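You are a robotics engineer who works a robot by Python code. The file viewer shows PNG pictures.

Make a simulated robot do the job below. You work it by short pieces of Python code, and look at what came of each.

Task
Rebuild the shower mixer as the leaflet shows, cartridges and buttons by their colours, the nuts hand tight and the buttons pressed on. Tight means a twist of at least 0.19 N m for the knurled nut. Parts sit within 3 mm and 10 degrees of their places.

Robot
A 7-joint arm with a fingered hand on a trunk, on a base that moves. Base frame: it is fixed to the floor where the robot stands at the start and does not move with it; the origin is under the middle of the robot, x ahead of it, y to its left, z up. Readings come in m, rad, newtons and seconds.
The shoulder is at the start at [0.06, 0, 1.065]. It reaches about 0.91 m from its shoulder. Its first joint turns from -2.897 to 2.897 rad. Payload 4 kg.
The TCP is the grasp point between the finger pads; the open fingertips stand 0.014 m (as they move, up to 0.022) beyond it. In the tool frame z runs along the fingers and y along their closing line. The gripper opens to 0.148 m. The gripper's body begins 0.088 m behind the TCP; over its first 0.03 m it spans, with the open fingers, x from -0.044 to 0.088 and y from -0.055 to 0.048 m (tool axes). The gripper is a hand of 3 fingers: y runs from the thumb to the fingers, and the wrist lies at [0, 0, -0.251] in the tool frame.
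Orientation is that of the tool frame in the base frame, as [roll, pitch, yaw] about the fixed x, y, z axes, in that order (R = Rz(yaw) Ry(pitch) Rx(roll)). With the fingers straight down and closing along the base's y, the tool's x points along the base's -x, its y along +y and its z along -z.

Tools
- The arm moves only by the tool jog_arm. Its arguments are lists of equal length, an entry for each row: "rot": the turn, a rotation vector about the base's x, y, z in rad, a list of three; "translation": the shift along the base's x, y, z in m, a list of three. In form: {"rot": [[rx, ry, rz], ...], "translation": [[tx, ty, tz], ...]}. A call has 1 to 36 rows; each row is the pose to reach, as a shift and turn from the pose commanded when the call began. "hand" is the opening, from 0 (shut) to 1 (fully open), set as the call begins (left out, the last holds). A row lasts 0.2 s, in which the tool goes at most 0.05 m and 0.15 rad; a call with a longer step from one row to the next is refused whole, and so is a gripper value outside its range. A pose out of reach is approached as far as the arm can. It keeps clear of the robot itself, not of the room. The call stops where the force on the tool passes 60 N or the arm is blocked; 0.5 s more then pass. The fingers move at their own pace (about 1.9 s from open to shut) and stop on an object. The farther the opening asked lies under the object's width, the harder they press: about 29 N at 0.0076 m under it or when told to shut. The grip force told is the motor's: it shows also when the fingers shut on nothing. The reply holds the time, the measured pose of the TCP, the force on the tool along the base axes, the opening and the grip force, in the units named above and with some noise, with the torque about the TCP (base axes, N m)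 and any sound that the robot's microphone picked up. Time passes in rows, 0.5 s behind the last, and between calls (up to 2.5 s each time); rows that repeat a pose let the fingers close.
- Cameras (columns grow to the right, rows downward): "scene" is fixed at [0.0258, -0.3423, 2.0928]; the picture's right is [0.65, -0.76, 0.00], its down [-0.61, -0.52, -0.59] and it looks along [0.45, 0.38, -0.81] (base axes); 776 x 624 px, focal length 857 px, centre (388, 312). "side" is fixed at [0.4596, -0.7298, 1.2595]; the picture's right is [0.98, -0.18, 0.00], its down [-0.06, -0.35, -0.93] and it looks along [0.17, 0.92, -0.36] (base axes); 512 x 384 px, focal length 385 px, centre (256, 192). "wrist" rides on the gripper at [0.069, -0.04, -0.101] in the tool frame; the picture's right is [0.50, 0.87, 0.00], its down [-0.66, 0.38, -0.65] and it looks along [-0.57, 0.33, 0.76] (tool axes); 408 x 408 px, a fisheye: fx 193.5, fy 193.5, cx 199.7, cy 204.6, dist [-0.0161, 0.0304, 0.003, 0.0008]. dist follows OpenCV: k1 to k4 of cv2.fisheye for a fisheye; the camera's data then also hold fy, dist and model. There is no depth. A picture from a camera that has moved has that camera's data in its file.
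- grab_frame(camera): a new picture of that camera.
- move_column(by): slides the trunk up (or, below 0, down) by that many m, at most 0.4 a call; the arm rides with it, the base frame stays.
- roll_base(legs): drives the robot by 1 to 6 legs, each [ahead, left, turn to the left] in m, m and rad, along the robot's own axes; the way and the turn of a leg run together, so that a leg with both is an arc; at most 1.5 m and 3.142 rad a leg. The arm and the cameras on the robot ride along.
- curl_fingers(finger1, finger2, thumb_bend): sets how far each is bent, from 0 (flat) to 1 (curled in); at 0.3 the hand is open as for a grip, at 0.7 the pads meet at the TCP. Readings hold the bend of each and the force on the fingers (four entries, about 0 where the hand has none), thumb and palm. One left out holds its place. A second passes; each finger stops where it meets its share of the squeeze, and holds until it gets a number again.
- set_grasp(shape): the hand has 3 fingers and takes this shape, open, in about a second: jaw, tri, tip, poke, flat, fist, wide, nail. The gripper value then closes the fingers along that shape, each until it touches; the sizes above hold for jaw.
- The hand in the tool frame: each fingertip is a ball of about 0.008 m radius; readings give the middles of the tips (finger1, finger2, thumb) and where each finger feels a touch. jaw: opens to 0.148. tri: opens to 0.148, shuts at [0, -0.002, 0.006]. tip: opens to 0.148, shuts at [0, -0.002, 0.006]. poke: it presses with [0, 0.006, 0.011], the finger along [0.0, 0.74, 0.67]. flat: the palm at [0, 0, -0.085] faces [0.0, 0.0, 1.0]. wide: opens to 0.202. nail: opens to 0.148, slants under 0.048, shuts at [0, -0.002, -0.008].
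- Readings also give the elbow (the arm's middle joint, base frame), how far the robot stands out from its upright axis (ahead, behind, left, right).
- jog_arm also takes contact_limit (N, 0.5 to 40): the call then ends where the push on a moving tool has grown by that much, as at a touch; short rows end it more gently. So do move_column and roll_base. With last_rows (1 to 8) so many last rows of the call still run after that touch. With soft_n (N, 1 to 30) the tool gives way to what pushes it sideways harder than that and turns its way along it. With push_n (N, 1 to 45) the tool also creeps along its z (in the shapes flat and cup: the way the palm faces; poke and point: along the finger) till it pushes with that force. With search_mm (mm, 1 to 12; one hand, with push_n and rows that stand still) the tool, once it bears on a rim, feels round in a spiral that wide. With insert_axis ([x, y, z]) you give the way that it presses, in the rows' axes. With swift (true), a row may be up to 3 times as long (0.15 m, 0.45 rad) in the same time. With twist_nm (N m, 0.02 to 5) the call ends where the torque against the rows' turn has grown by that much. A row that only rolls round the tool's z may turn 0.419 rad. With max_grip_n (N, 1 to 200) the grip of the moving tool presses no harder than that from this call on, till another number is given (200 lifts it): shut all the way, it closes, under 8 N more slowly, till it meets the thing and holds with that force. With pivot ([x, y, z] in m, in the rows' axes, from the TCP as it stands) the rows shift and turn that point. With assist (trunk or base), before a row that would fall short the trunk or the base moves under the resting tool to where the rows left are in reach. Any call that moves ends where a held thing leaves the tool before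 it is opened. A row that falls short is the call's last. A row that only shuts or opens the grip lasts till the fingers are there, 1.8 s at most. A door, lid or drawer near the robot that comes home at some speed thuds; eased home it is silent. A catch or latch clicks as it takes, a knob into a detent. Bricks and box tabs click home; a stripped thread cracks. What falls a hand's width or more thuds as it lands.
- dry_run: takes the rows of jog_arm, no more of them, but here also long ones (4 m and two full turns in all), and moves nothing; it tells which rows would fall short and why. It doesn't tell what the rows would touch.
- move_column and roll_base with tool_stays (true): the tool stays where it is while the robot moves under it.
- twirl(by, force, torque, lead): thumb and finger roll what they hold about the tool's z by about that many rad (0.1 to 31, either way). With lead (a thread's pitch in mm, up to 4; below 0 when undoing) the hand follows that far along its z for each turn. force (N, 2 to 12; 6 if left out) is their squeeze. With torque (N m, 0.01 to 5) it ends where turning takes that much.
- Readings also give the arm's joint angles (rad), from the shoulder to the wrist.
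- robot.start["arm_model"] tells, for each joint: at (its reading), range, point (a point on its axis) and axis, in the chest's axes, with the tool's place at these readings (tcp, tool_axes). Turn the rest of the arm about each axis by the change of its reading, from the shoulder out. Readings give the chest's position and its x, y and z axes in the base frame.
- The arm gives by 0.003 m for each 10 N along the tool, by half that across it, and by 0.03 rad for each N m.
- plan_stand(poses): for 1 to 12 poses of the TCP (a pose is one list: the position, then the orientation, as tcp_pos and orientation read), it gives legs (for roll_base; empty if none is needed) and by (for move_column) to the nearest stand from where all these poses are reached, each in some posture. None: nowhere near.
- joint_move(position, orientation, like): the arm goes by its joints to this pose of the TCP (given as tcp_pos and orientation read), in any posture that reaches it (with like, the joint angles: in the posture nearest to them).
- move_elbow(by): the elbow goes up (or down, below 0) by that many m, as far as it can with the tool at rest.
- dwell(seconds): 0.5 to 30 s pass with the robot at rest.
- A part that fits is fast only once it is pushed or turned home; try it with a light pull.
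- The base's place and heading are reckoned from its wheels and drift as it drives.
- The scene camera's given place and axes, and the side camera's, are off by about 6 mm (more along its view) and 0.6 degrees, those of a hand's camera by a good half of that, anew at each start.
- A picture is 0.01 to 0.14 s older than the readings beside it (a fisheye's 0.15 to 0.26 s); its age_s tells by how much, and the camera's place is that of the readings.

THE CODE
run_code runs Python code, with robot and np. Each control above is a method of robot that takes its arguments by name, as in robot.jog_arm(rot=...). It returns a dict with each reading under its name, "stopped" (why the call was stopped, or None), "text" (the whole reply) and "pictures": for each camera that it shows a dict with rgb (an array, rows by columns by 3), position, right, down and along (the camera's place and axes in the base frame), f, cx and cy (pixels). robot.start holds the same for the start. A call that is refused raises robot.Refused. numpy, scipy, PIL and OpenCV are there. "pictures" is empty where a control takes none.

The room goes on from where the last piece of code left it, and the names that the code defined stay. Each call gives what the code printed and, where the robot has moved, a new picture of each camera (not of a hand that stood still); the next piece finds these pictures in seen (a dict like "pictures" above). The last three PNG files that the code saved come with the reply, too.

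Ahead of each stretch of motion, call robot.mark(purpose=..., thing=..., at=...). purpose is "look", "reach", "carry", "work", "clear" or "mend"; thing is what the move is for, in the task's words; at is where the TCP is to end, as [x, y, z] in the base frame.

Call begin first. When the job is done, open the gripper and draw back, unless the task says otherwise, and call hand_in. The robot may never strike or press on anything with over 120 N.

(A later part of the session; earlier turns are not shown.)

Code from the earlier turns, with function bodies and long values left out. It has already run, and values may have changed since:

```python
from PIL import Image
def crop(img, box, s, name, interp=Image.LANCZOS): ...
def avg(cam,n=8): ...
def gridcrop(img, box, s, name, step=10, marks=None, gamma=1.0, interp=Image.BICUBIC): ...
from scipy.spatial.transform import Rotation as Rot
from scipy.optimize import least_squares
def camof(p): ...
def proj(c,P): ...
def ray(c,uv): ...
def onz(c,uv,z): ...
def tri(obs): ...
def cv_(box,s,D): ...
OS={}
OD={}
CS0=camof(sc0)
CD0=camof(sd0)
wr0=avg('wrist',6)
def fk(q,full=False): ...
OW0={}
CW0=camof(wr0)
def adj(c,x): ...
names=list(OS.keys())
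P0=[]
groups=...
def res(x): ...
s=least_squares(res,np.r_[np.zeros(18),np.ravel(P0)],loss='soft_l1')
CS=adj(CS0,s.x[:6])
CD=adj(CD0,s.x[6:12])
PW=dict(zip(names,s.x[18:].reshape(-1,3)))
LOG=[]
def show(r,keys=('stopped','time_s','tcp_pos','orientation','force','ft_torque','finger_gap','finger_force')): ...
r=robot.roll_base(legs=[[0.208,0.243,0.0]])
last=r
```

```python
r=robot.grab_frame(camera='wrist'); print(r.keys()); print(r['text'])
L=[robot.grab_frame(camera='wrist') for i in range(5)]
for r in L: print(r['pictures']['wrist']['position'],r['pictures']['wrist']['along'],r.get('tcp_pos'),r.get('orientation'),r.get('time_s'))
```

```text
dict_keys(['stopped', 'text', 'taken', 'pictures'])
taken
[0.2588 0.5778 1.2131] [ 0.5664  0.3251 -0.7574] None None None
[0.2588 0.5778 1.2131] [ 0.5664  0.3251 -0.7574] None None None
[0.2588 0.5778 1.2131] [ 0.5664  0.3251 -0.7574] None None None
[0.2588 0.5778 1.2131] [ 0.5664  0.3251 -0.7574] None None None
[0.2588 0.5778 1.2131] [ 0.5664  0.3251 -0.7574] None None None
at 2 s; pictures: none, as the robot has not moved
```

```python
from scipy.interpolate import PchipInterpolator
VIEWS={}
def Rof(o): return Rot.from_euler('xyz',o).as_matrix()
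def Rdown(yaw_deg,tilt=(0,0)):
    # yaw_deg: azimuth of tool x in the base frame
    return Rot.from_rotvec([tilt[0],tilt[1],0]).as_matrix()@Rof([np.pi,0,np.radians(yaw_deg)])
def cur(): return np.array(last['tcp_pos'],float),Rof(last['orientation'])
def yaw_of(R): return np.degrees(np.arctan2(R[1,0],R[0,0]))
def snap(name,n=4,others=False):
    w=avg('wrist',n); w.pop('stack')
    V=dict(w=w,cam=camof(w),tcp=cur()[0],R=cur()[1],tips=np.array(last['fingertips']),gap=last['finger_gap'],q=np.array(last['joint angles']),t=last['time_s'])
    if others:
        V['sc']=avg('scene',2); V['sd']=avg('side',2); V['sc'].pop('stack'); V['sd'].pop('stack')
    VIEWS[name]=V; return V
def path_rows(pts,R1=None,vmax=0.04,wmax=0.13,rot_span=(0,1),blend=0.03,acc=0.02,vend=None,p0=None,R0=None,rv=None):
    # polyline with rounded corners, trapezoid speed; returns rows relative to the present pose
    if p0 is None: p0,R0=cur()
    P=[p0]+[np.array(p,float) for p in pts]
    D=[P[0]]
    for i in range(1,len(P)-1):
        a,b,c=P[i-1],P[i],P[i+1]
        d=min(blend,0.5*np.linalg.norm(b-a) if i>1 else 0.7*np.linalg.norm(b-a),0.5*np.linalg.norm(c-b) if i<len(P)-2 else 0.7*np.linalg.norm(c-b))
        s=b+(a-b)/np.linalg.norm(a-b)*d; e=b+(c-b)/np.linalg.norm(c-b)*d
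        for u in np.linspace(0,1,12): D.append((1-u)**2*s+2*u*(1-u)*b+u*u*e)
    D.append(P[-1]); D=np.array(D)
    S=np.r_[0,np.cumsum(np.linalg.norm(np.diff(D,axis=0),axis=1)+1e-9)]; Lg=S[-1]
    if rv is None: rv=np.zeros(3) if R1 is None else Rot.from_matrix(R1@R0.T).as_rotvec()
    ang=np.linalg.norm(rv)
    for n in range(1,37):
        k=np.arange(1,n+1)
        w=np.minimum(np.minimum(k*acc,(n+1-k)*(acc if vend is None else vend)),vmax)
        if w.sum()<Lg: continue
        s=np.cumsum(w)/w.sum()*Lg
        f=np.clip((s/Lg-rot_span[0])/(rot_span[1]-rot_span[0]),0,1)
        # spread the turn evenly over the rows in its span
        idx=np.where(np.diff(np.r_[0,f])>1e-9)[0]
        g=np.zeros(n); m=len(idx); ww=np.minimum(np.minimum(np.arange(1,m+1),np.arange(m,0,-1))*0.6,1.0); g[idx]=ww/ww.sum(); g=np.cumsum(g)
        if ang*np.max(np.diff(np.r_[0,g]))<=wmax: break
    else: raise Exception('too long')
    T=np.c_[[np.interp(s,S,D[:,j]) for j in range(3)]].T-p0
    return dict(translation=T.tolist(),rot=(g[:,None]*rv).tolist())
def jog(rows,quiet=False,**kw):
    global last
    r=robot.jog_arm(**rows,**kw); last=r; LOG.append({k:v for k,v in r.items() if k!='pictures'})
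    if not quiet: print(len(rows['rot']),'rows:',r['stopped'],'| t',r['time_s'],'pos',r['tcp_pos'],'ori',r['orientation'],'F',r['force'],'M',r['ft_torque'],'gap',r['finger_gap'],'grip',r['finger_force'], {k:v for k,v in r.items() if k not in STD})
    return r
STD=set(last.keys())
def still(n): return dict(translation=[[0,0,0]]*n,rot=[[0,0,0]]*n)
snap('v0')
rows=path_rows([[0.62,0.565,0.97],[0.653,0.560,0.895]],Rdown(90),vmax=0.045,rot_span=(0,0.9),blend=0.08)
print(len(rows['rot'])); print(robot.dry_run(**rows)['text'])
r=jog(rows,hand=0.32); print(r['text'])
V=snap('vA_h',others=True)
gridcrop(V['w']['rgb'],(0,0,408,408),3.2,'a.png',step=20)
```

```text
14
every row is in reach
fingertips at the last pose, as now bent (base frame): [[0.693, 0.631, 0.89], [0.693, 0.489, 0.89], [0.57, 0.56, 0.89]]
14 rows: None | t 5.6 pos [0.6516, 0.5605, 0.8954] ori [-3.14, -0.003, 1.572] F [0.2, -0.2, 0.1] M [0.01, -0.01, 0.03] gap 0.0466 grip 0.0 {"joints allow a turn about the tool's z of": [2.967, -4.363]}
time_s: 5.6
tcp_pos: [0.6516, 0.5605, 0.8954]
orientation: [-3.14, -0.003, 1.572]
force: [0.2, -0.2, 0.1]
ft_torque: [0.01, -0.01, 0.03]
finger_gap: 0.0466
finger_force: 0.0
shape: jaw
bend: [0.57, 0.57, 0.57]
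finger forces: [0.1, 0.0, 0.1, 0.1, 0.0, 0.1]
fingertips: [[0.0267, 0.0158, 0.0064], [-0.0275, 0.0144, 0.006], [0.0, -0.0316, 0.0063]]
joint angles: [-0.599, 0.606, 0.124, 1.651, -0.087, 0.892, 0.752]
elbow: [0.4509, 0.3752, 1.3209]
joints allow a turn about the tool's z of: [2.967, -4.363]
trunk travel left (down, up): [-0.5, 0.09]
robot x, y, heading: [0.2131, 0.2445, 0.001]
stands out: [0.499, 0.309, 0.409, 0.286]
chest position: [0.2106, 0.2447, 1.0658]
chest axes: [[1.0, -0.0006, 0.0001], [0.0006, 1.0, -0.0001], [-0.0001, 0.0001, 1.0]]
at 6 s; pictures: scene, wrist, side, a.png
```

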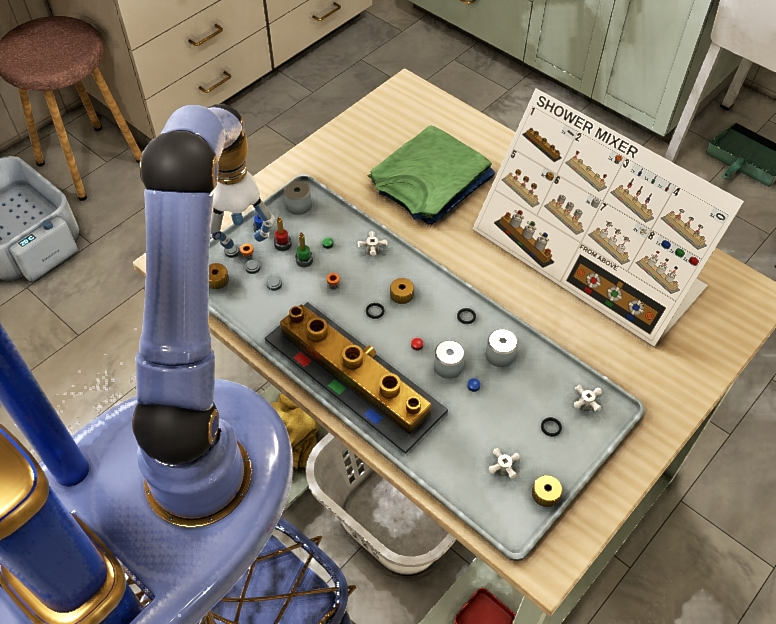

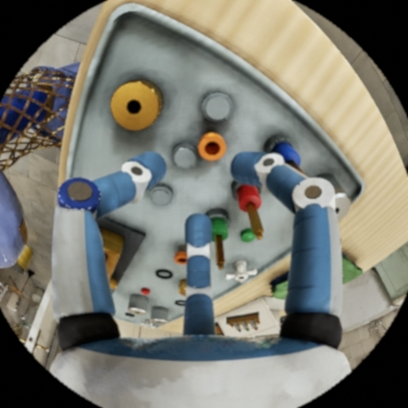

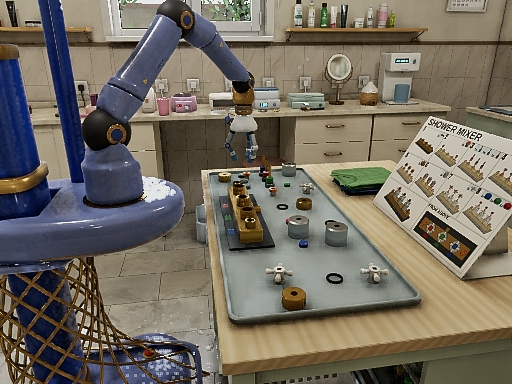

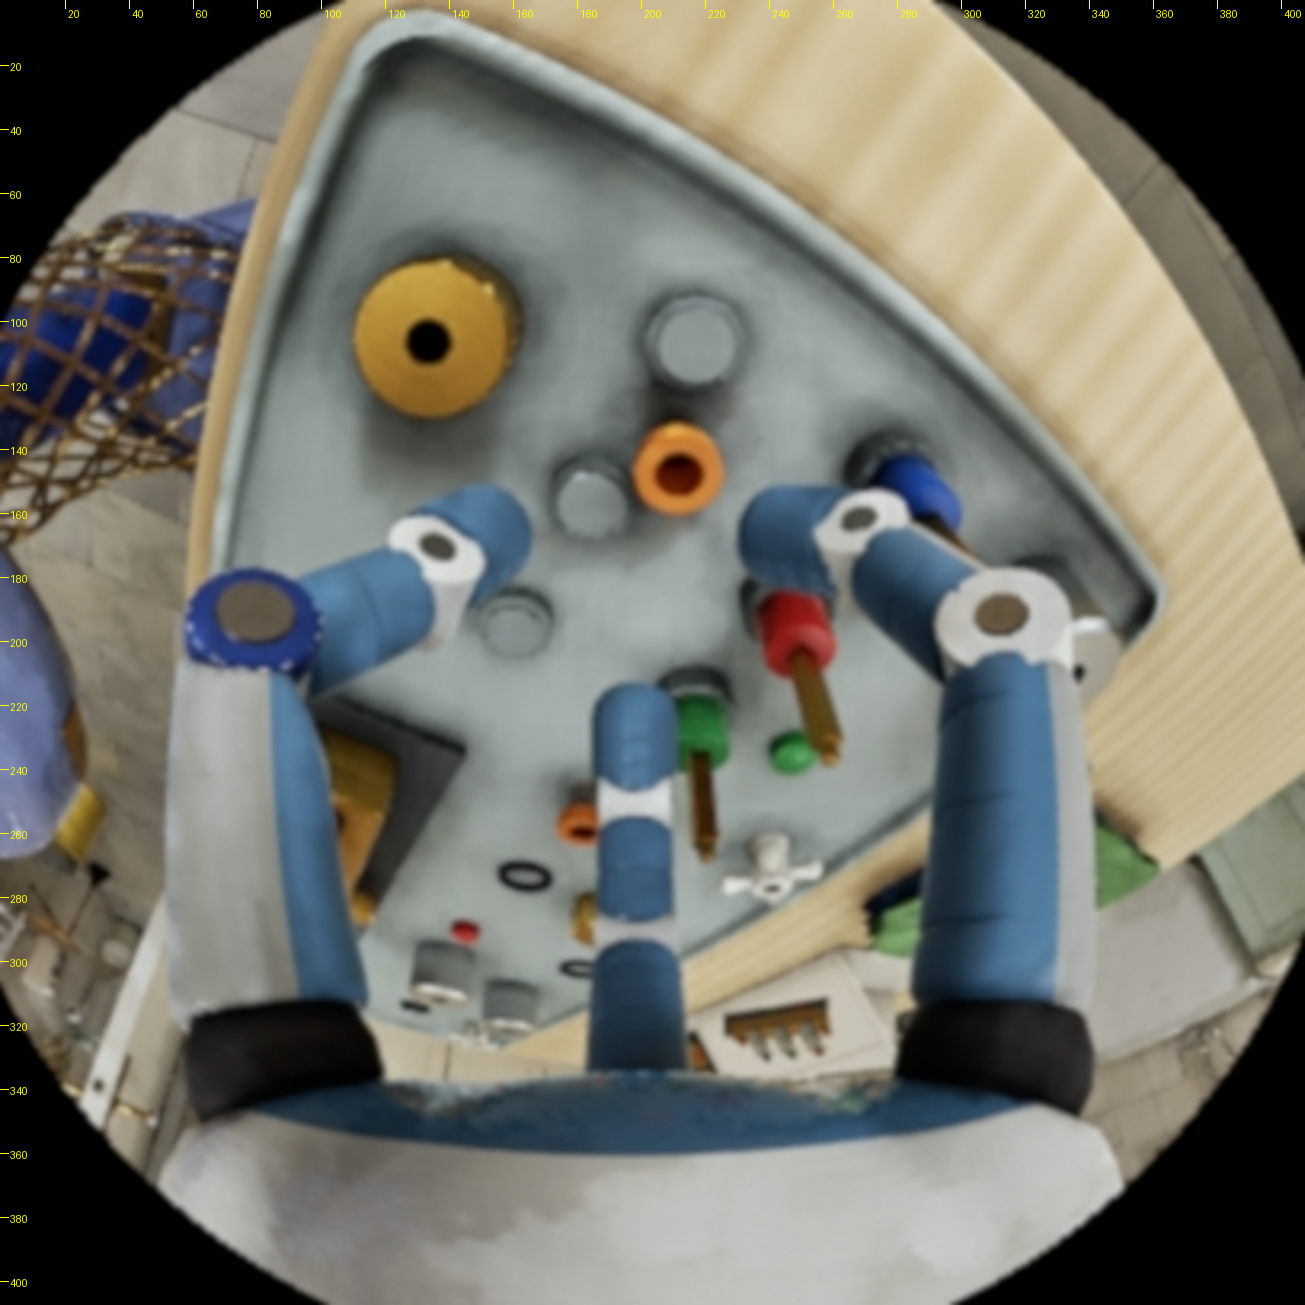

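```python
V=VIEWS['vA_h']; c=V['cam']
tipsW=V['tcp']+V['tips']@V['R'].T
mk=[proj(c,PW[k])[0]-0.5 for k in PW]+[p-0.5 for p in proj(c,tipsW)]
gridcrop(V['w']['rgb'],(100,70,300,250),6.5,'a.png',marks=mk)
gridcrop(V['w']['rgb'],(110,200,290,340),7.5,'b.png',marks=mk)
a=gridcrop(V['sc']['rgb'],(195,180,295,290),7,None,marks=[p-0.5 for p in proj(CS,tipsW)])
b=gridcrop(V['sd']['rgb'],(210,105,280,185),9.6,None,marks=[p-0.5 for p in proj(CD,tipsW)])
im=Image.new('RGB',(a.width+b.width,max(a.height,b.height))); im.paste(a,(0,0)); im.paste(b,(a.width,0)); im.save('c.png')
for n in VIEWS:
    v=VIEWS[n]; print(v['R'].T@(v['cam']['t']-v['tcp']), (v['R'].T@v['cam']['R']).T.ravel())
```

```text
[ 0.0689 -0.0376 -0.1   ] [ 0.5005  0.8657  0.0041 -0.6543  0.3813 -0.6531 -0.5669  0.3242  0.7573]
[ 0.0695 -0.0394 -0.1005] [ 0.5008  0.8655  0.001  -0.6535  0.3789 -0.6553 -0.5676  0.3276  0.7553]
at 6 s; pictures: a.png, b.png, c.png
```

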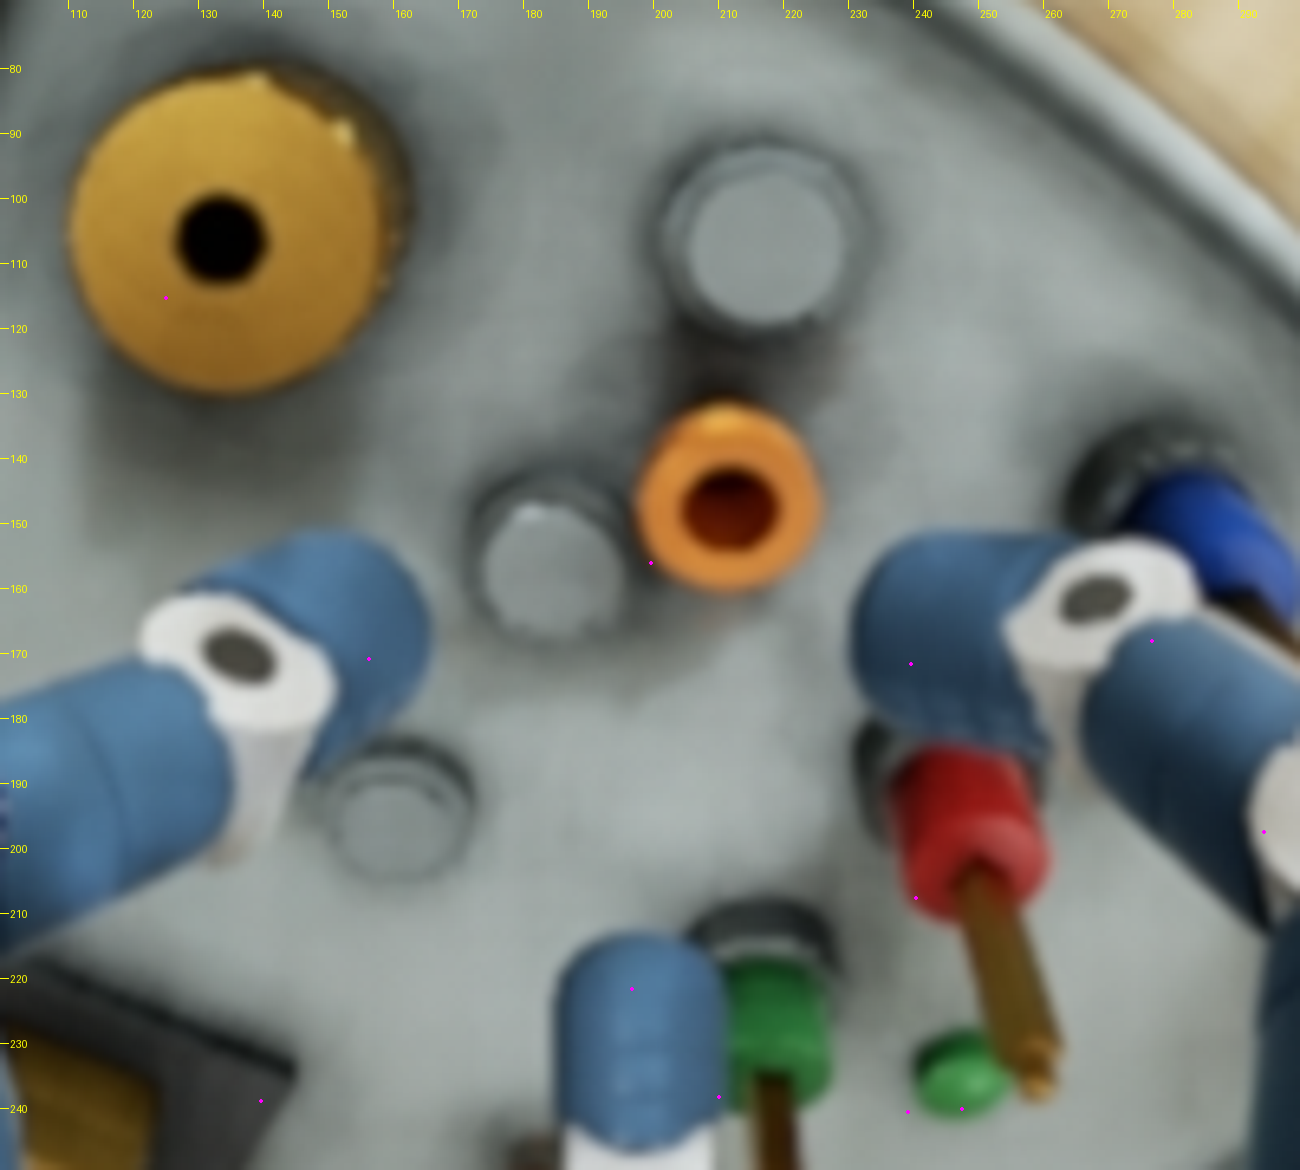

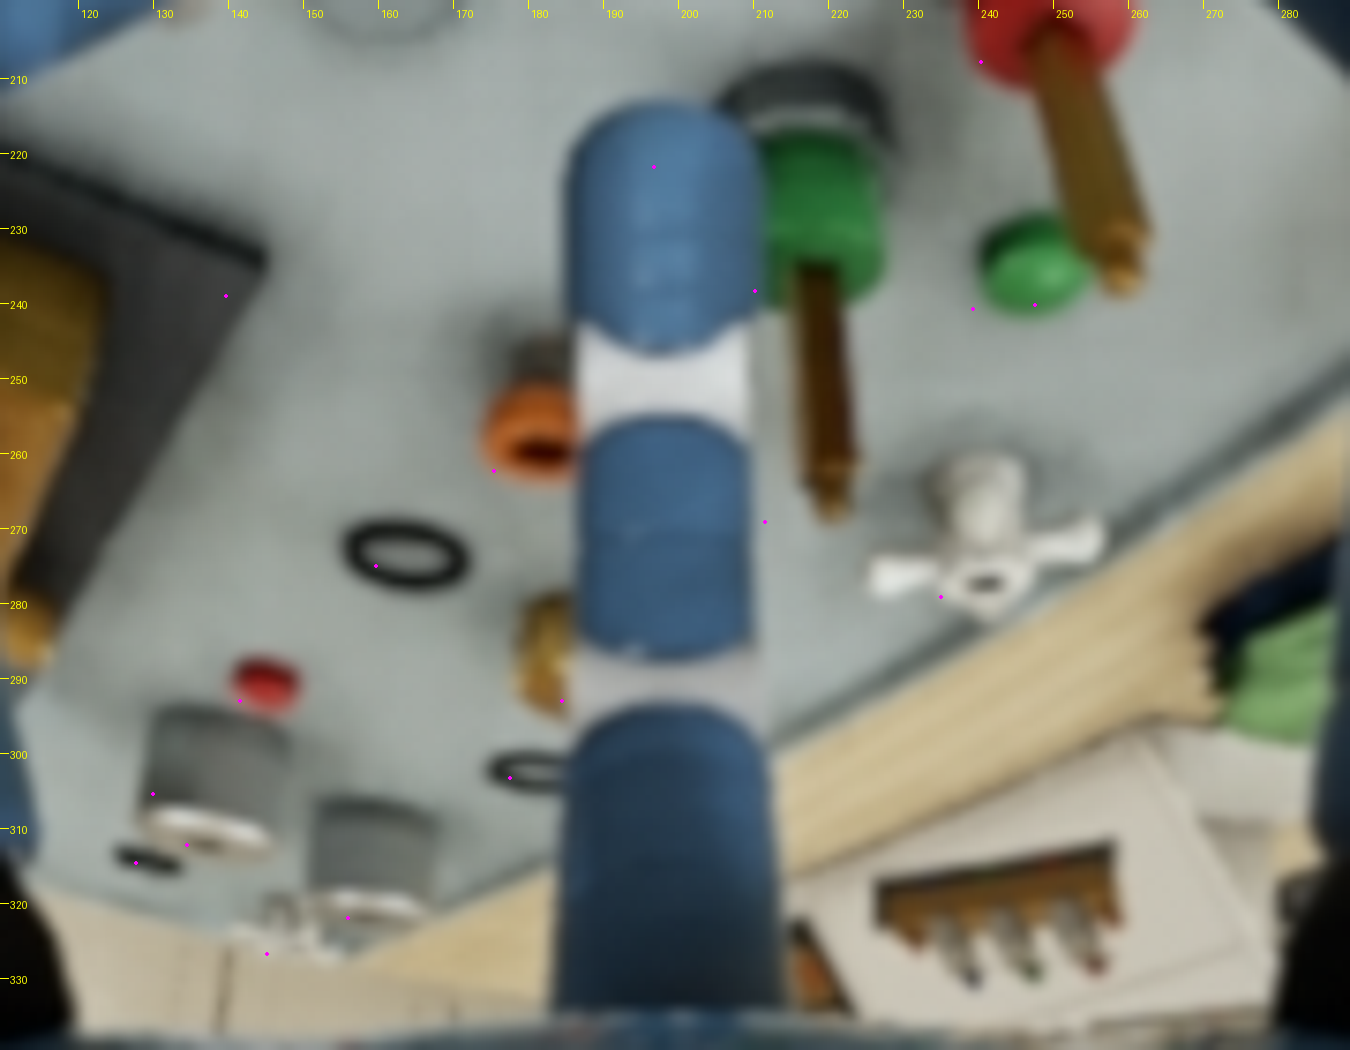

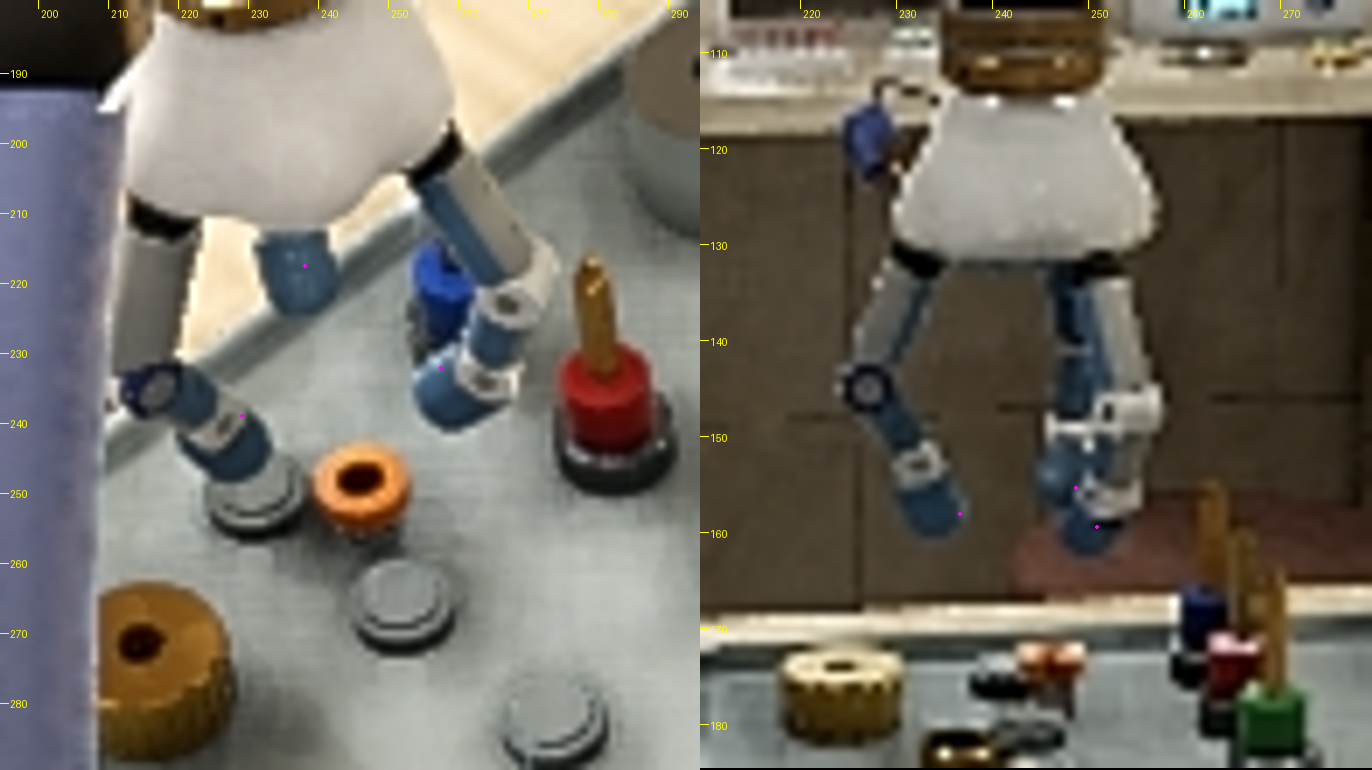

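```python
V=VIEWS['v0']; c=V['cam']
tipsW=V['tcp']+V['tips']@V['R'].T
mk=[proj(c,PW[k])[0]-0.5 for k in PW]+[p-0.5 for p in proj(c,tipsW)]
gridcrop(V['w']['rgb'],(0,110,220,290),6.2,'a.png',marks=mk)
print(proj(c,tipsW))
gridcrop(V['w']['rgb'],(290,110,370,215),6.2,'b.png',marks=mk)
```

```text
[[309.7143 140.0091]
 [198.1458 257.7275]
 [ 86.1679 140.8972]]
at 6 s; pictures: a.png, b.png
```

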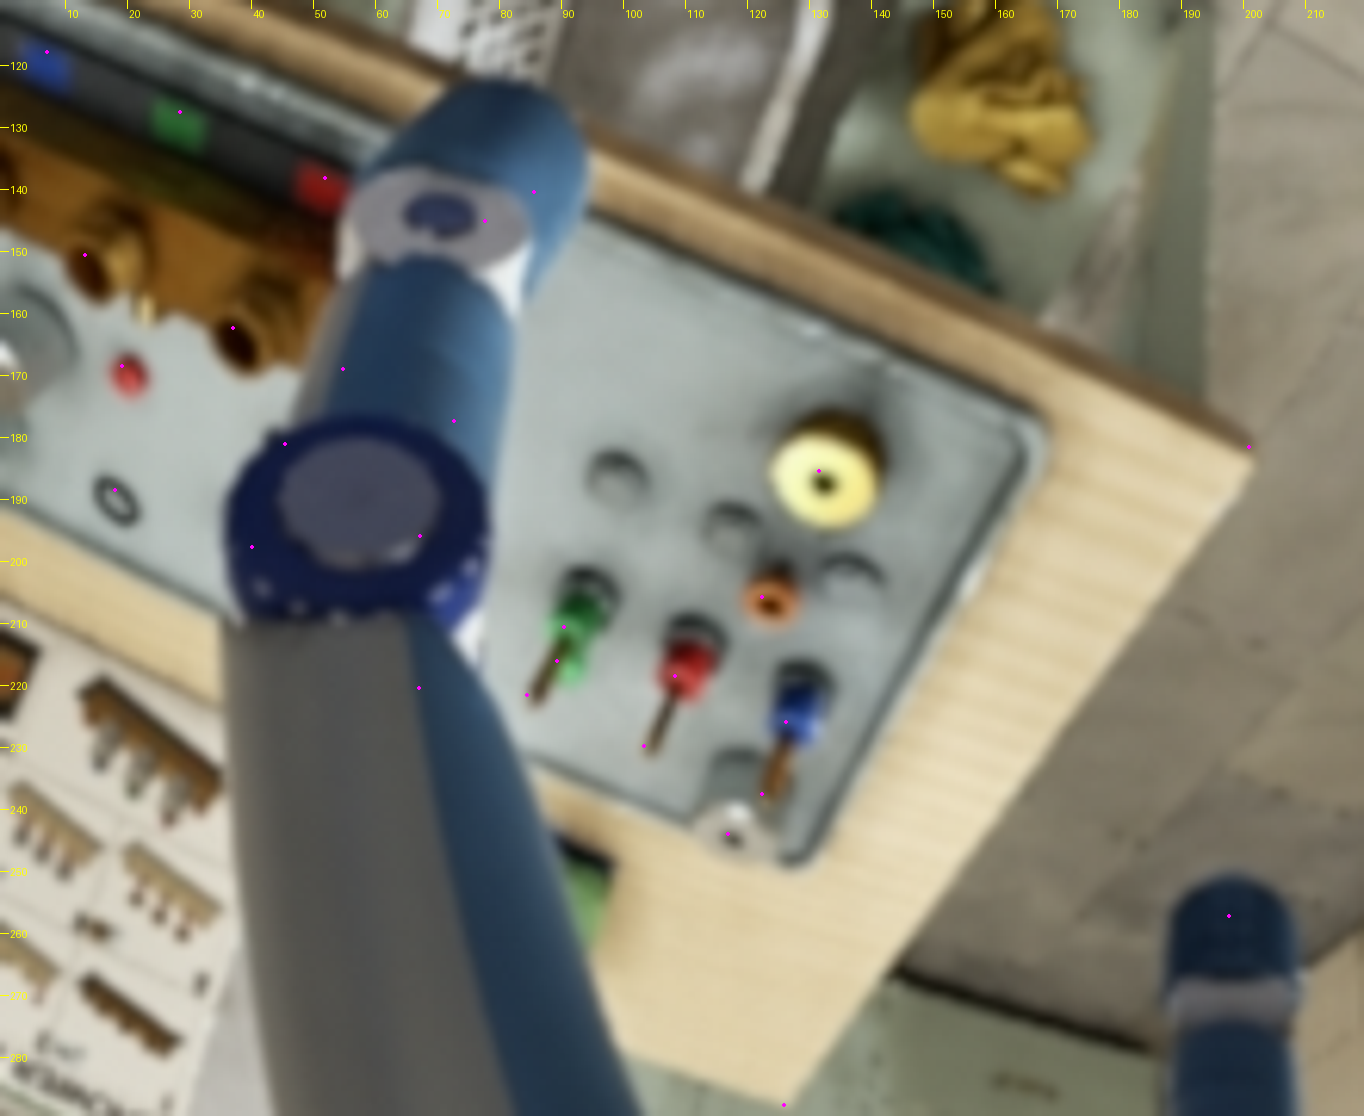

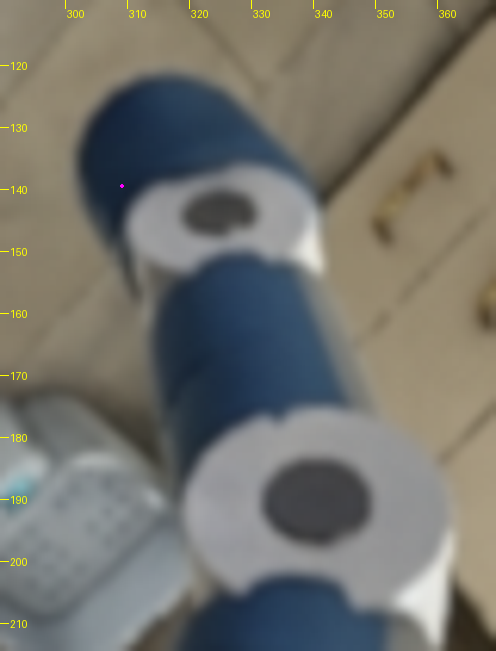

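```python
for r_ in (robot.start,last):
    p=r_['pictures'].get('wrist')
    if p is not None:
        c=camof(p); R=Rof(r_['orientation']); print(R.T@(c['t']-r_['tcp_pos']),(R.T@c['R']).T.ravel(),c['t'])
print(seen['wrist']['position'],VIEWS['vA_h']['cam']['t'])
OBS={}   # view -> {landmark: uv}
OBS['v0']=cv_((0,110),6.2,dict(mB=(45,66),mG=(179,125),mR=(322,189),hG=(88,275),hR=(236,345),bR=(129,378),r2=(116,501),nA=(824,484),vA=(769,605),sl1=(733,839),tipB=(767,797),tipR=(651,752),tipG=(534,703),tNL=(1256,458),tFL=(790,1105)))
OBS['vA_h']=cv_((100,70),6.5,dict(nA=(221,240),vA=(730,511),cR=(981,880),cG=(774,1078),bG=(960,1083)))
OBS['vA_h'].update(cv_((110,200),7.5,dict(tipR=(1121,281),tipG=(831,508),vB=(540,452),r1=(406,555),h1=(986,583),bR=(266,696),r2=(535,773),r3=(148,861),pc2=(264,262),sl2=(205,843))))
TIPOBS=[('vA_h','w',2,(100+332/6.5,70+628/6.5)),('vA_h','w',0,(100+947/6.5,70+626/6.5)),('vA_h','w',1,(100+639/6.5,70+1013/6.5)),
 ('v0','w',2,(500/6.2,110+168/6.2)),('v0','w',1,(1232/6.2,110+938/6.2)),('v0','w',0,(290+166/6.2,110+161/6.2)),
 ('vA_h','s',0,(195+297/7,180+277/7)),('vA_h','s',2,(195+232/7,180+443/7)),('vA_h','s',1,(195+452/7,180+396/7)),
 ('vA_h','d',2,(210+232/9.6,105+510/9.6)),('vA_h','d',0,(210+365/9.6,105+478/9.6)),('vA_h','d',1,(210+388/9.6,105+527/9.6))]
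CT0_t=np.array([0.069,-0.0398,-0.101]); 
CT0_R=np.array([[0.5,0.866,0.0],[-0.655,0.378,-0.654],[-0.567,0.327,0.756]]).T; U_,_,Vt_=np.linalg.svd(CT0_R); CT0_R=U_@Vt_
def wcam(tcp,R,xw):
    c=dict(CW0); c['R']=R@Rot.from_rotvec(xw[3:6]).as_matrix()@CT0_R; c['t']=tcp+R@(CT0_t+xw[:3]); return c
def toolpose(v):
    # mean of the TCP reading and the pose that the camera's data imply
    R2=v['cam']['R']@CT0_R.T; t2=v['cam']['t']-R2@CT0_t
    return t2,R2
for n,v in VIEWS.items():
    t2,R2=toolpose(v); print(n,t2-v['tcp'],Rot.from_matrix(R2@v['R'].T).as_rotvec())
def run_ba(verbose=True):
    global CS,CD,PW,XW,VP,XT
    vn=list(OBS.keys()); nm=list(PW.keys()); nv=len(vn)
    base={n:toolpose(VIEWS[n]) for n in vn}
    def unpack(x):
        cs=adj(CS0,x[:6]); cd=adj(CD0,x[6:12]); xw=x[12:18]; g=x[18:21]; xt=x[21:23]
        vp={}
        for i,n in enumerate(vn):
            e=x[23+6*i:29+6*i]; vp[n]=(base[n][0]+e[:3],Rot.from_rotvec(e[3:]).as_matrix()@base[n][1])
        return cs,cd,xw,g,xt,vp,dict(zip(nm,x[23+6*nv:].reshape(-1,3)))
    def res(x,lab=False):
        cs,cd,xw,g,xt,vp,P=unpack(x); r=[]; L=[]
        def add(n,v): r.append(np.ravel(v)); L.append(n)
        for o,c0 in ((0,CS0),(6,CD0)):
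            sh=np.array([g[0],g[1],0])+np.cross([0,0,g[2]],c0['t']-[0.2,0.24,0])
            add('camt',(x[o:o+3]-sh)/0.005); add('camr',(x[o+3:o+6]-[0,0,g[2]])/0.007)
        add('g',g/[0.006,0.006,0.01]); add('xw',xw/np.r_[[0.003]*3,[0.005]*3]); add('xt',xt/0.004)
        add('vp',x[23:23+6*nv].reshape(-1,6)/np.r_[[0.0005]*3,[0.0012]*3])
        for k in nm:
            w=0.3 if k[0]=='t' or k[0]=='b' else 1
            if k in OS: add('S'+k,w*(proj(cs,P[k])[0]-OS[k])/0.3)
            if k in OD: add('D'+k,w*(proj(cd,P[k])[0]-OD[k])/0.4)
        for n in vn:
            c=wcam(*vp[n],xw); ks=list(OBS[n])
            if ks:
                e=proj(c,np.array([P[k] for k in ks]))-np.array([OBS[n][k] for k in ks])
                for k,e_ in zip(ks,e): add(n+':'+k,e_/(1.0 if k[0] in 'tb' else 0.4))
        for n,cam,i,uv in TIPOBS:
            t=VIEWS[n]['tips'][i].copy(); t[:2]*=1+xt[0]/np.hypot(*t[:2]); t[2]+=xt[1]
            c={'w':wcam(*vp[n],xw),'s':cs,'d':cd}[cam]
            add('tip'+n+cam+str(i),(proj(c,vp[n][0]+vp[n][1]@t)[0]-uv)/(0.9 if cam=='w' else 0.5))
        for gr in groups:
            z=np.array([P[k][2] for k in gr if k in P]); add('lvl',(z-z.mean())/0.0004)
        for c in 'BRG': add('stem',(P['tip'+c]-P['c'+c])[:2]/0.001)
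        if 'extra' in globals(): 
            for n_,v_ in extra(P,vp,xw): add(n_,v_)
        return (r,L) if lab else np.concatenate(r)
    x0=np.r_[BAX[:23] if 'BAX' in globals() else np.zeros(23),np.zeros(6*nv),np.ravel([PW[k] for k in nm])]
    s=least_squares(res,x0,loss='soft_l1',x_scale=0.001,max_nfev=25)
    globals()['BAX']=s.x
    CS,CD,XW,g,XT,VP,PW=unpack(s.x)
    if verbose:
        print('rms',np.sqrt(np.mean(s.fun**2)),'XW',XW,'g',g,'xt',XT)
        print('view corr (mm, mrad)',dict(zip(vn,np.round(s.x[23:23+6*nv].reshape(-1,6)*1000,1).tolist())))
        print('big:',[(l,np.round(v,1).tolist()) for v,l in zip(*res(s.x,True)) if np.abs(v).max()>2 and len(v)<4])
    return s
s=run_ba()
for k in ['vA','vB','nA','p1','p2','hR','hG','hB','r1','cR','tipR']: print(k,PW[k])
```

```text
[ 0.0694 -0.0396 -0.1004] [ 0.4988  0.8667  0.004  -0.6549  0.3799 -0.6533 -0.5677  0.3233  0.7571] [0.0468 0.3302 1.2134]
[0.6123 0.6297 0.9962] [0.6123 0.6297 0.9962]
v0 [ 0.0002  0.0018 -0.0011] [-0.0043 -0.0006  0.0007]
vA_h [ 0.0005  0.0004 -0.0004] [-0.0016  0.0001  0.0011]
rms 0.49439836794604963 XW [-0.0031  0.0017  0.0018 -0.0061 -0.001  -0.0007] g [0.0014 0.0004 0.0043] xt [ 0.003  -0.0024]
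view corr (mm, mrad) {'v0': [-0.2, 0.1, 0.0, 0.7, -0.3, -0.7], 'vA_h': [0.1, -0.1, -0.0, 0.1, 0.3, 0.7]}
big: [('v0:hG', [-0.4, -2.1]), ('vA_h:pc2', [0.3, 3.5])]
vA [0.6613 0.5693 0.8329]
vB [0.7185 0.3946 0.8331]
nA [0.5824 0.5718 0.8319]
p1 [0.6004 0.3694 0.8715]
p2 [0.596  0.0946 0.8715]
hR [0.5993 0.3167 0.8778]
hG [0.5981 0.2316 0.8778]
hB [0.5969 0.1463 0.8778]
r1 [0.7259 0.2954 0.8106]
cR [0.7282 0.5398 0.8426]
tipR [0.728  0.5397 0.8871]
at 6 s; pictures: none, as the robot has not moved
```

```python
robot.mark(purpose="reach",thing="first orange check valve",at=[0.6613,0.5693,0.8355])
rows=path_rows([[0.6613,0.5693,0.865],[0.6613,0.5693,0.8355]],Rdown(90),vmax=0.02,acc=0.01,vend=0.006,blend=0.02)
r=jog(rows)
V=snap('vA_d',others=True)
def viewcam(n):
    return wcam(*(VP[n] if n in VP else toolpose(VIEWS[n])),XW)
def circ(P,r,n=24):
    a=np.linspace(0,2*np.pi,n,endpoint=False); return np.array(P)+r*np.c_[np.cos(a),np.sin(a),0*a]
c=viewcam('vA_d')
mk=[proj(c,PW[k])[0]-0.5 for k in PW]+list(proj(c,circ(PW['vA'],0.0127))-0.5)
gridcrop(V['w']['rgb'],(100,90,300,270),6.5,'a.png',marks=mk)
```

```text
5 rows: None | t 7.1 pos [0.6624, 0.568, 0.8362] ori [-3.141, 0.007, 1.572] F [-0.5, -0.4, 0.2] M [0.02, -0.02, 0.05] gap 0.0466 grip 0.1 {"joints allow a turn about the tool's z of": [2.967, -4.363]}
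at 7 s; pictures: scene, wrist, side, a.png
```

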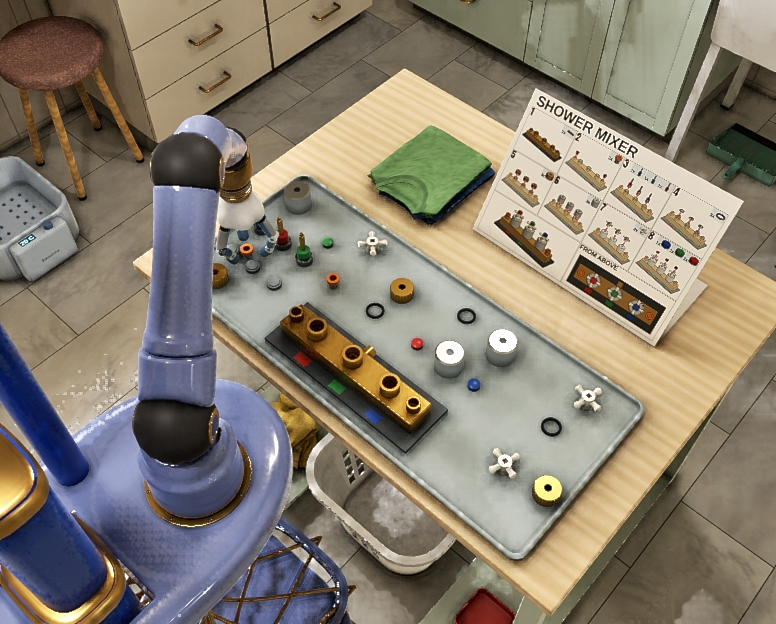

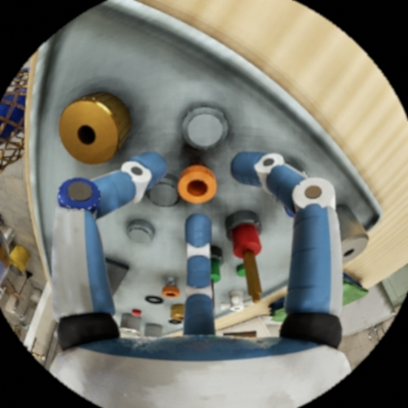

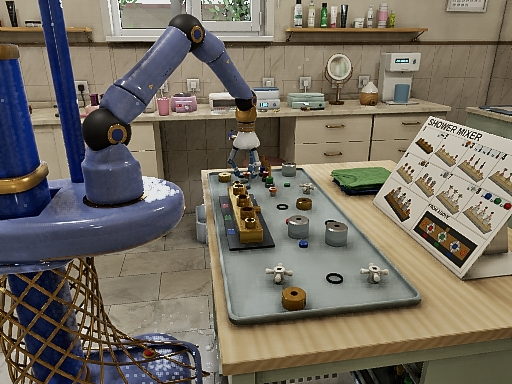

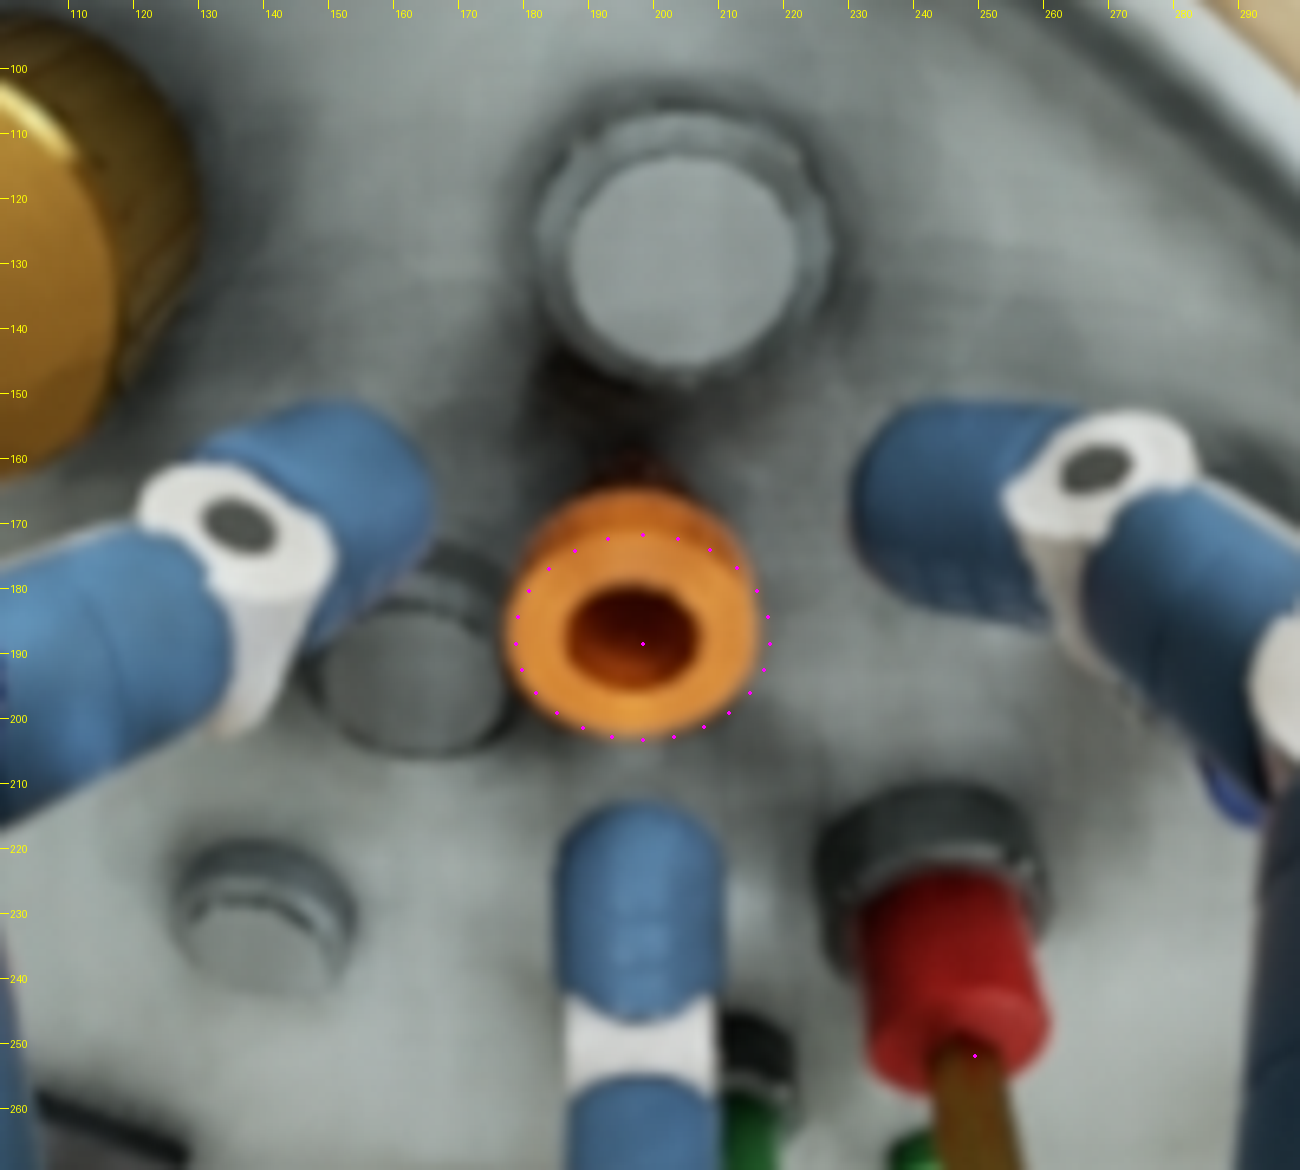

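```python
CMD=[np.array([0.6627,0.5688,0.8351]), Rot.from_matrix(Rdown(90)@VIEWS['vA_h']['R'].T).as_matrix()@Rdown(90)]
def jog(rows,quiet=False,**kw):
    global last
    r=robot.jog_arm(**rows,**kw); last=r; LOG.append({k:v for k,v in r.items() if k!='pictures'})
    if r['stopped'] is None and not any(k in kw for k in ('push_n','soft_n','search_mm')):
        CMD[0]=CMD[0]+np.array(rows['translation'][-1]); CMD[1]=Rot.from_rotvec(rows['rot'][-1]).as_matrix()@CMD[1]
    elif r['stopped'] is None and 'push_n' in kw and 'search_mm' not in kw and 'soft_n' not in kw:
        CMD[0]=CMD[0]+np.array(rows['translation'][-1]); CMD[0][2]=r['tcp_pos'][2]-0.0003*r['force'][2]; CMD[1]=Rot.from_rotvec(rows['rot'][-1]).as_matrix()@CMD[1]
    else:
        CMD[0],CMD[1]=cur()
    if not quiet: print(len(rows['rot']),'rows:',r['stopped'],'| t',r['time_s'],'pos',r['tcp_pos'],'ori',r['orientation'],'F',r['force'],'M',r['ft_torque'],'gap',r['finger_gap'],'grip',r['finger_force'],'| meas-cmd mm',np.round((cur()[0]-CMD[0])*1000,1),np.round(Rot.from_matrix(cur()[1]@CMD[1].T).as_rotvec()*1000,0), {k:v for k,v in r.items() if k not in STD and not k.startswith('joints allow')})
    return r
def go(pts,R1=None,hand=None,jk={},**kw):
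    rows=path_rows(pts,R1,p0=CMD[0].copy(),R0=CMD[1].copy(),**kw)
    k=dict(jk)
    if hand is not None: k['hand']=hand
    return jog(rows,**k)
r=jog(still(1),hand=0.0,max_grip_n=15); print(r['text'])
V=snap('vA_g')
c=viewcam('vA_g')
mk=list(proj(c,circ(PW['vA'],0.0127))-0.5)
gridcrop(V['w']['rgb'],(130,120,270,260),8,'a.png',marks=mk)
```

```text
1 rows: None | t 8.6 pos [0.6625, 0.5681, 0.8365] ori [3.141, 0.007, 1.572] F [-0.4, 0.1, -1.1] M [0.01, 0.01, 0.02] gap 0.0205 grip 10.2 | meas-cmd mm [-0.2 -0.7  1.4] [-4.  1.  2.] {'mean force': [0.02, 0.06, 0.11], 'touch': [[0.0109, 0.0066, 0.0064], [-0.0097, 0.0065, 0.0061], [0.0008, -0.0133, 0.0067]]}
time_s: 8.6
tcp_pos: [0.6625, 0.5681, 0.8365]
orientation: [3.141, 0.007, 1.572]
force: [-0.4, 0.1, -1.1]
mean force: [0.02, 0.06, 0.11]
ft_torque: [0.01, 0.01, 0.02]
finger_gap: 0.0205
finger_force: 10.2
shape: jaw
bend: [0.64, 0.64, 0.64]
finger forces: [3.8, 2.8, 0.0, 0.1, 3.9, 0.0]
fingertips: [[0.0163, 0.0094, 0.006], [-0.0164, 0.0099, 0.0065], [-0.0007, -0.0192, 0.0065]]
touch: [[0.0109, 0.0066, 0.0064], [-0.0097, 0.0065, 0.0061], [0.0008, -0.0133, 0.0067]]
joint angles: [-0.618, 0.74, 0.105, 1.618, -0.106, 0.792, 0.768]
elbow: [0.4756, 0.3958, 1.2889]
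joints allow a turn about the tool's z of: [2.967, -4.363]
trunk travel left (down, up): [-0.5, 0.09]
robot x, y, heading: [0.2131, 0.2445, 0.001]
stands out: [0.509, 0.309, 0.418, 0.286]
chest position: [0.2107, 0.2448, 1.0658]
chest axes: [[1.0, -0.0006, -0.0001], [0.0006, 1.0, -0.0002], [0.0001, 0.0002, 1.0]]
at 9 s; pictures: scene, wrist, side, a.png
```

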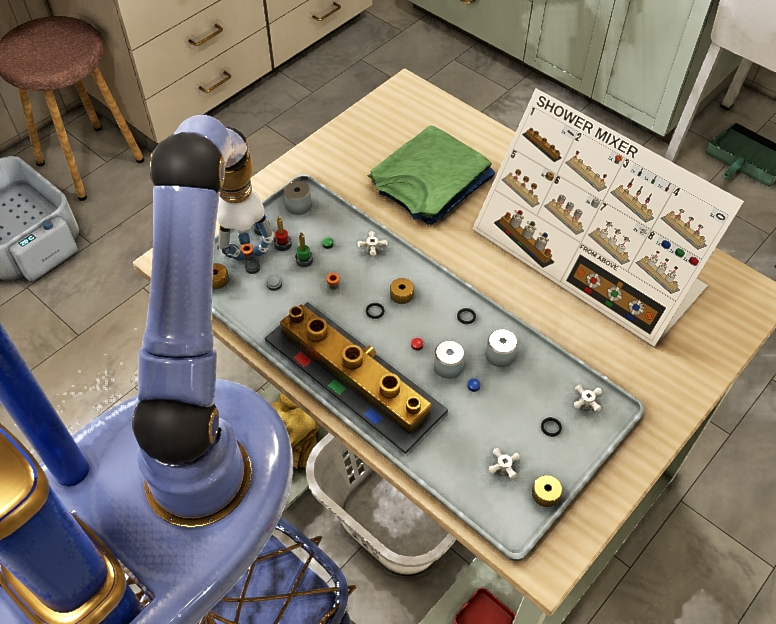

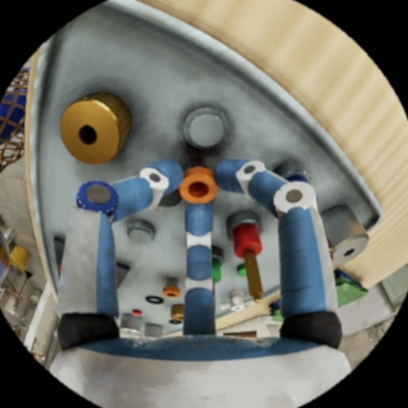

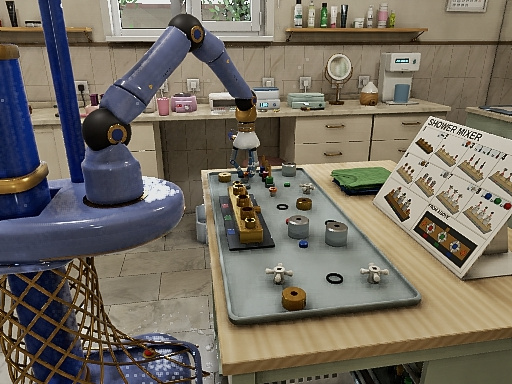

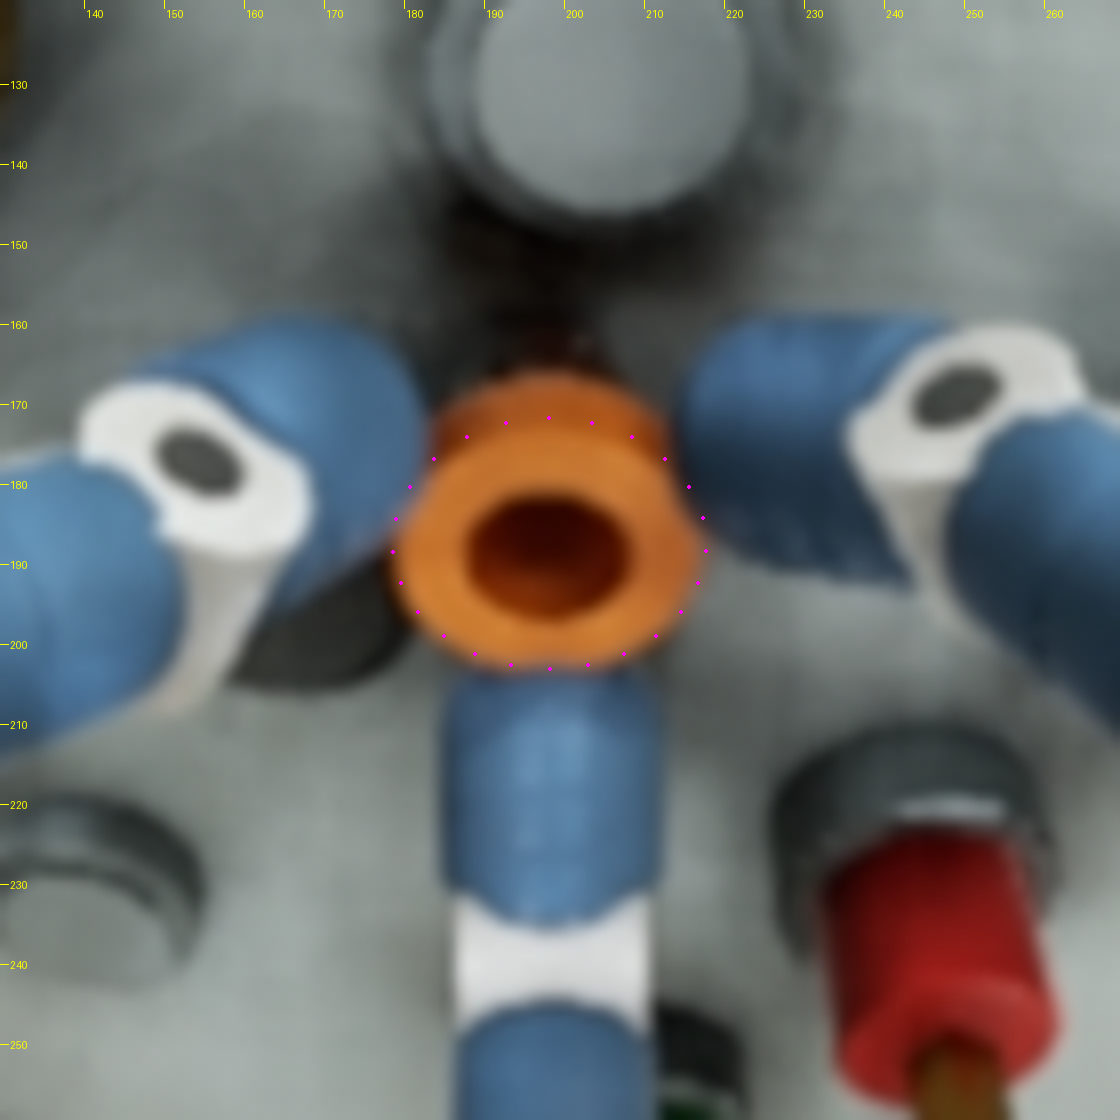

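```python
def snap(name,n=4,others=False):
    w=avg('wrist',n); st=w.pop('stack')
    d=[float(np.abs(s_-st[-1]).mean()) for s_ in st[:-1]]
    V=dict(w=w,cam=camof(w),tcp=cur()[0],R=cur()[1],tips=np.array(last['fingertips']),gap=last['finger_gap'],q=np.array(last['joint angles']),t=last['time_s'],d=d,cmd=(CMD[0].copy(),CMD[1].copy()))
    if others:
        V['sc']=avg('scene',2); V['sd']=avg('side',2); V['sc'].pop('stack'); V['sd'].pop('stack')
    VIEWS[name]=V; return V
robot.mark(purpose="carry",thing="first orange check valve",at=[0.6004,0.3694,0.883])
r=go([[0.6625,0.5685,0.925],[0.6004,0.3694,0.935]],Rdown(90),blend=0.05,vend=0.012)
V=snap('p1_h',others=True); print(V['d'],V['w']['age_s'],r['pictures'].keys())
c=viewcam('p1_h')
mk=[proj(c,PW[k])[0]-0.5 for k in PW]+list(proj(c,circ(PW['p1'],0.0125))-0.5)+list(proj(c,circ(PW['hR'],0.018))-0.5)
gridcrop(V['w']['rgb'],(100,110,300,290),6.5,'a.png',marks=mk)
```

```text
9 rows: None | t 10.9 pos [0.6001, 0.3686, 0.9359] ori [3.14, 0.005, 1.572] F [-0.8, 0.4, 0.1] M [0.0, -0.04, 0.02] gap 0.0199 grip 10.9 | meas-cmd mm [-0.3 -0.8  0.9] [-5. -2.  1.] {'touch': [[0.0107, 0.0061, 0.0056], [-0.0098, 0.0064, 0.0056], [0.0017, -0.0131, 0.0059]]}
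[1.179053783416748, 1.848695993423462, 2.253037691116333] 0.17 dict_keys([])
at 11 s; pictures: scene, wrist, side, a.png
```

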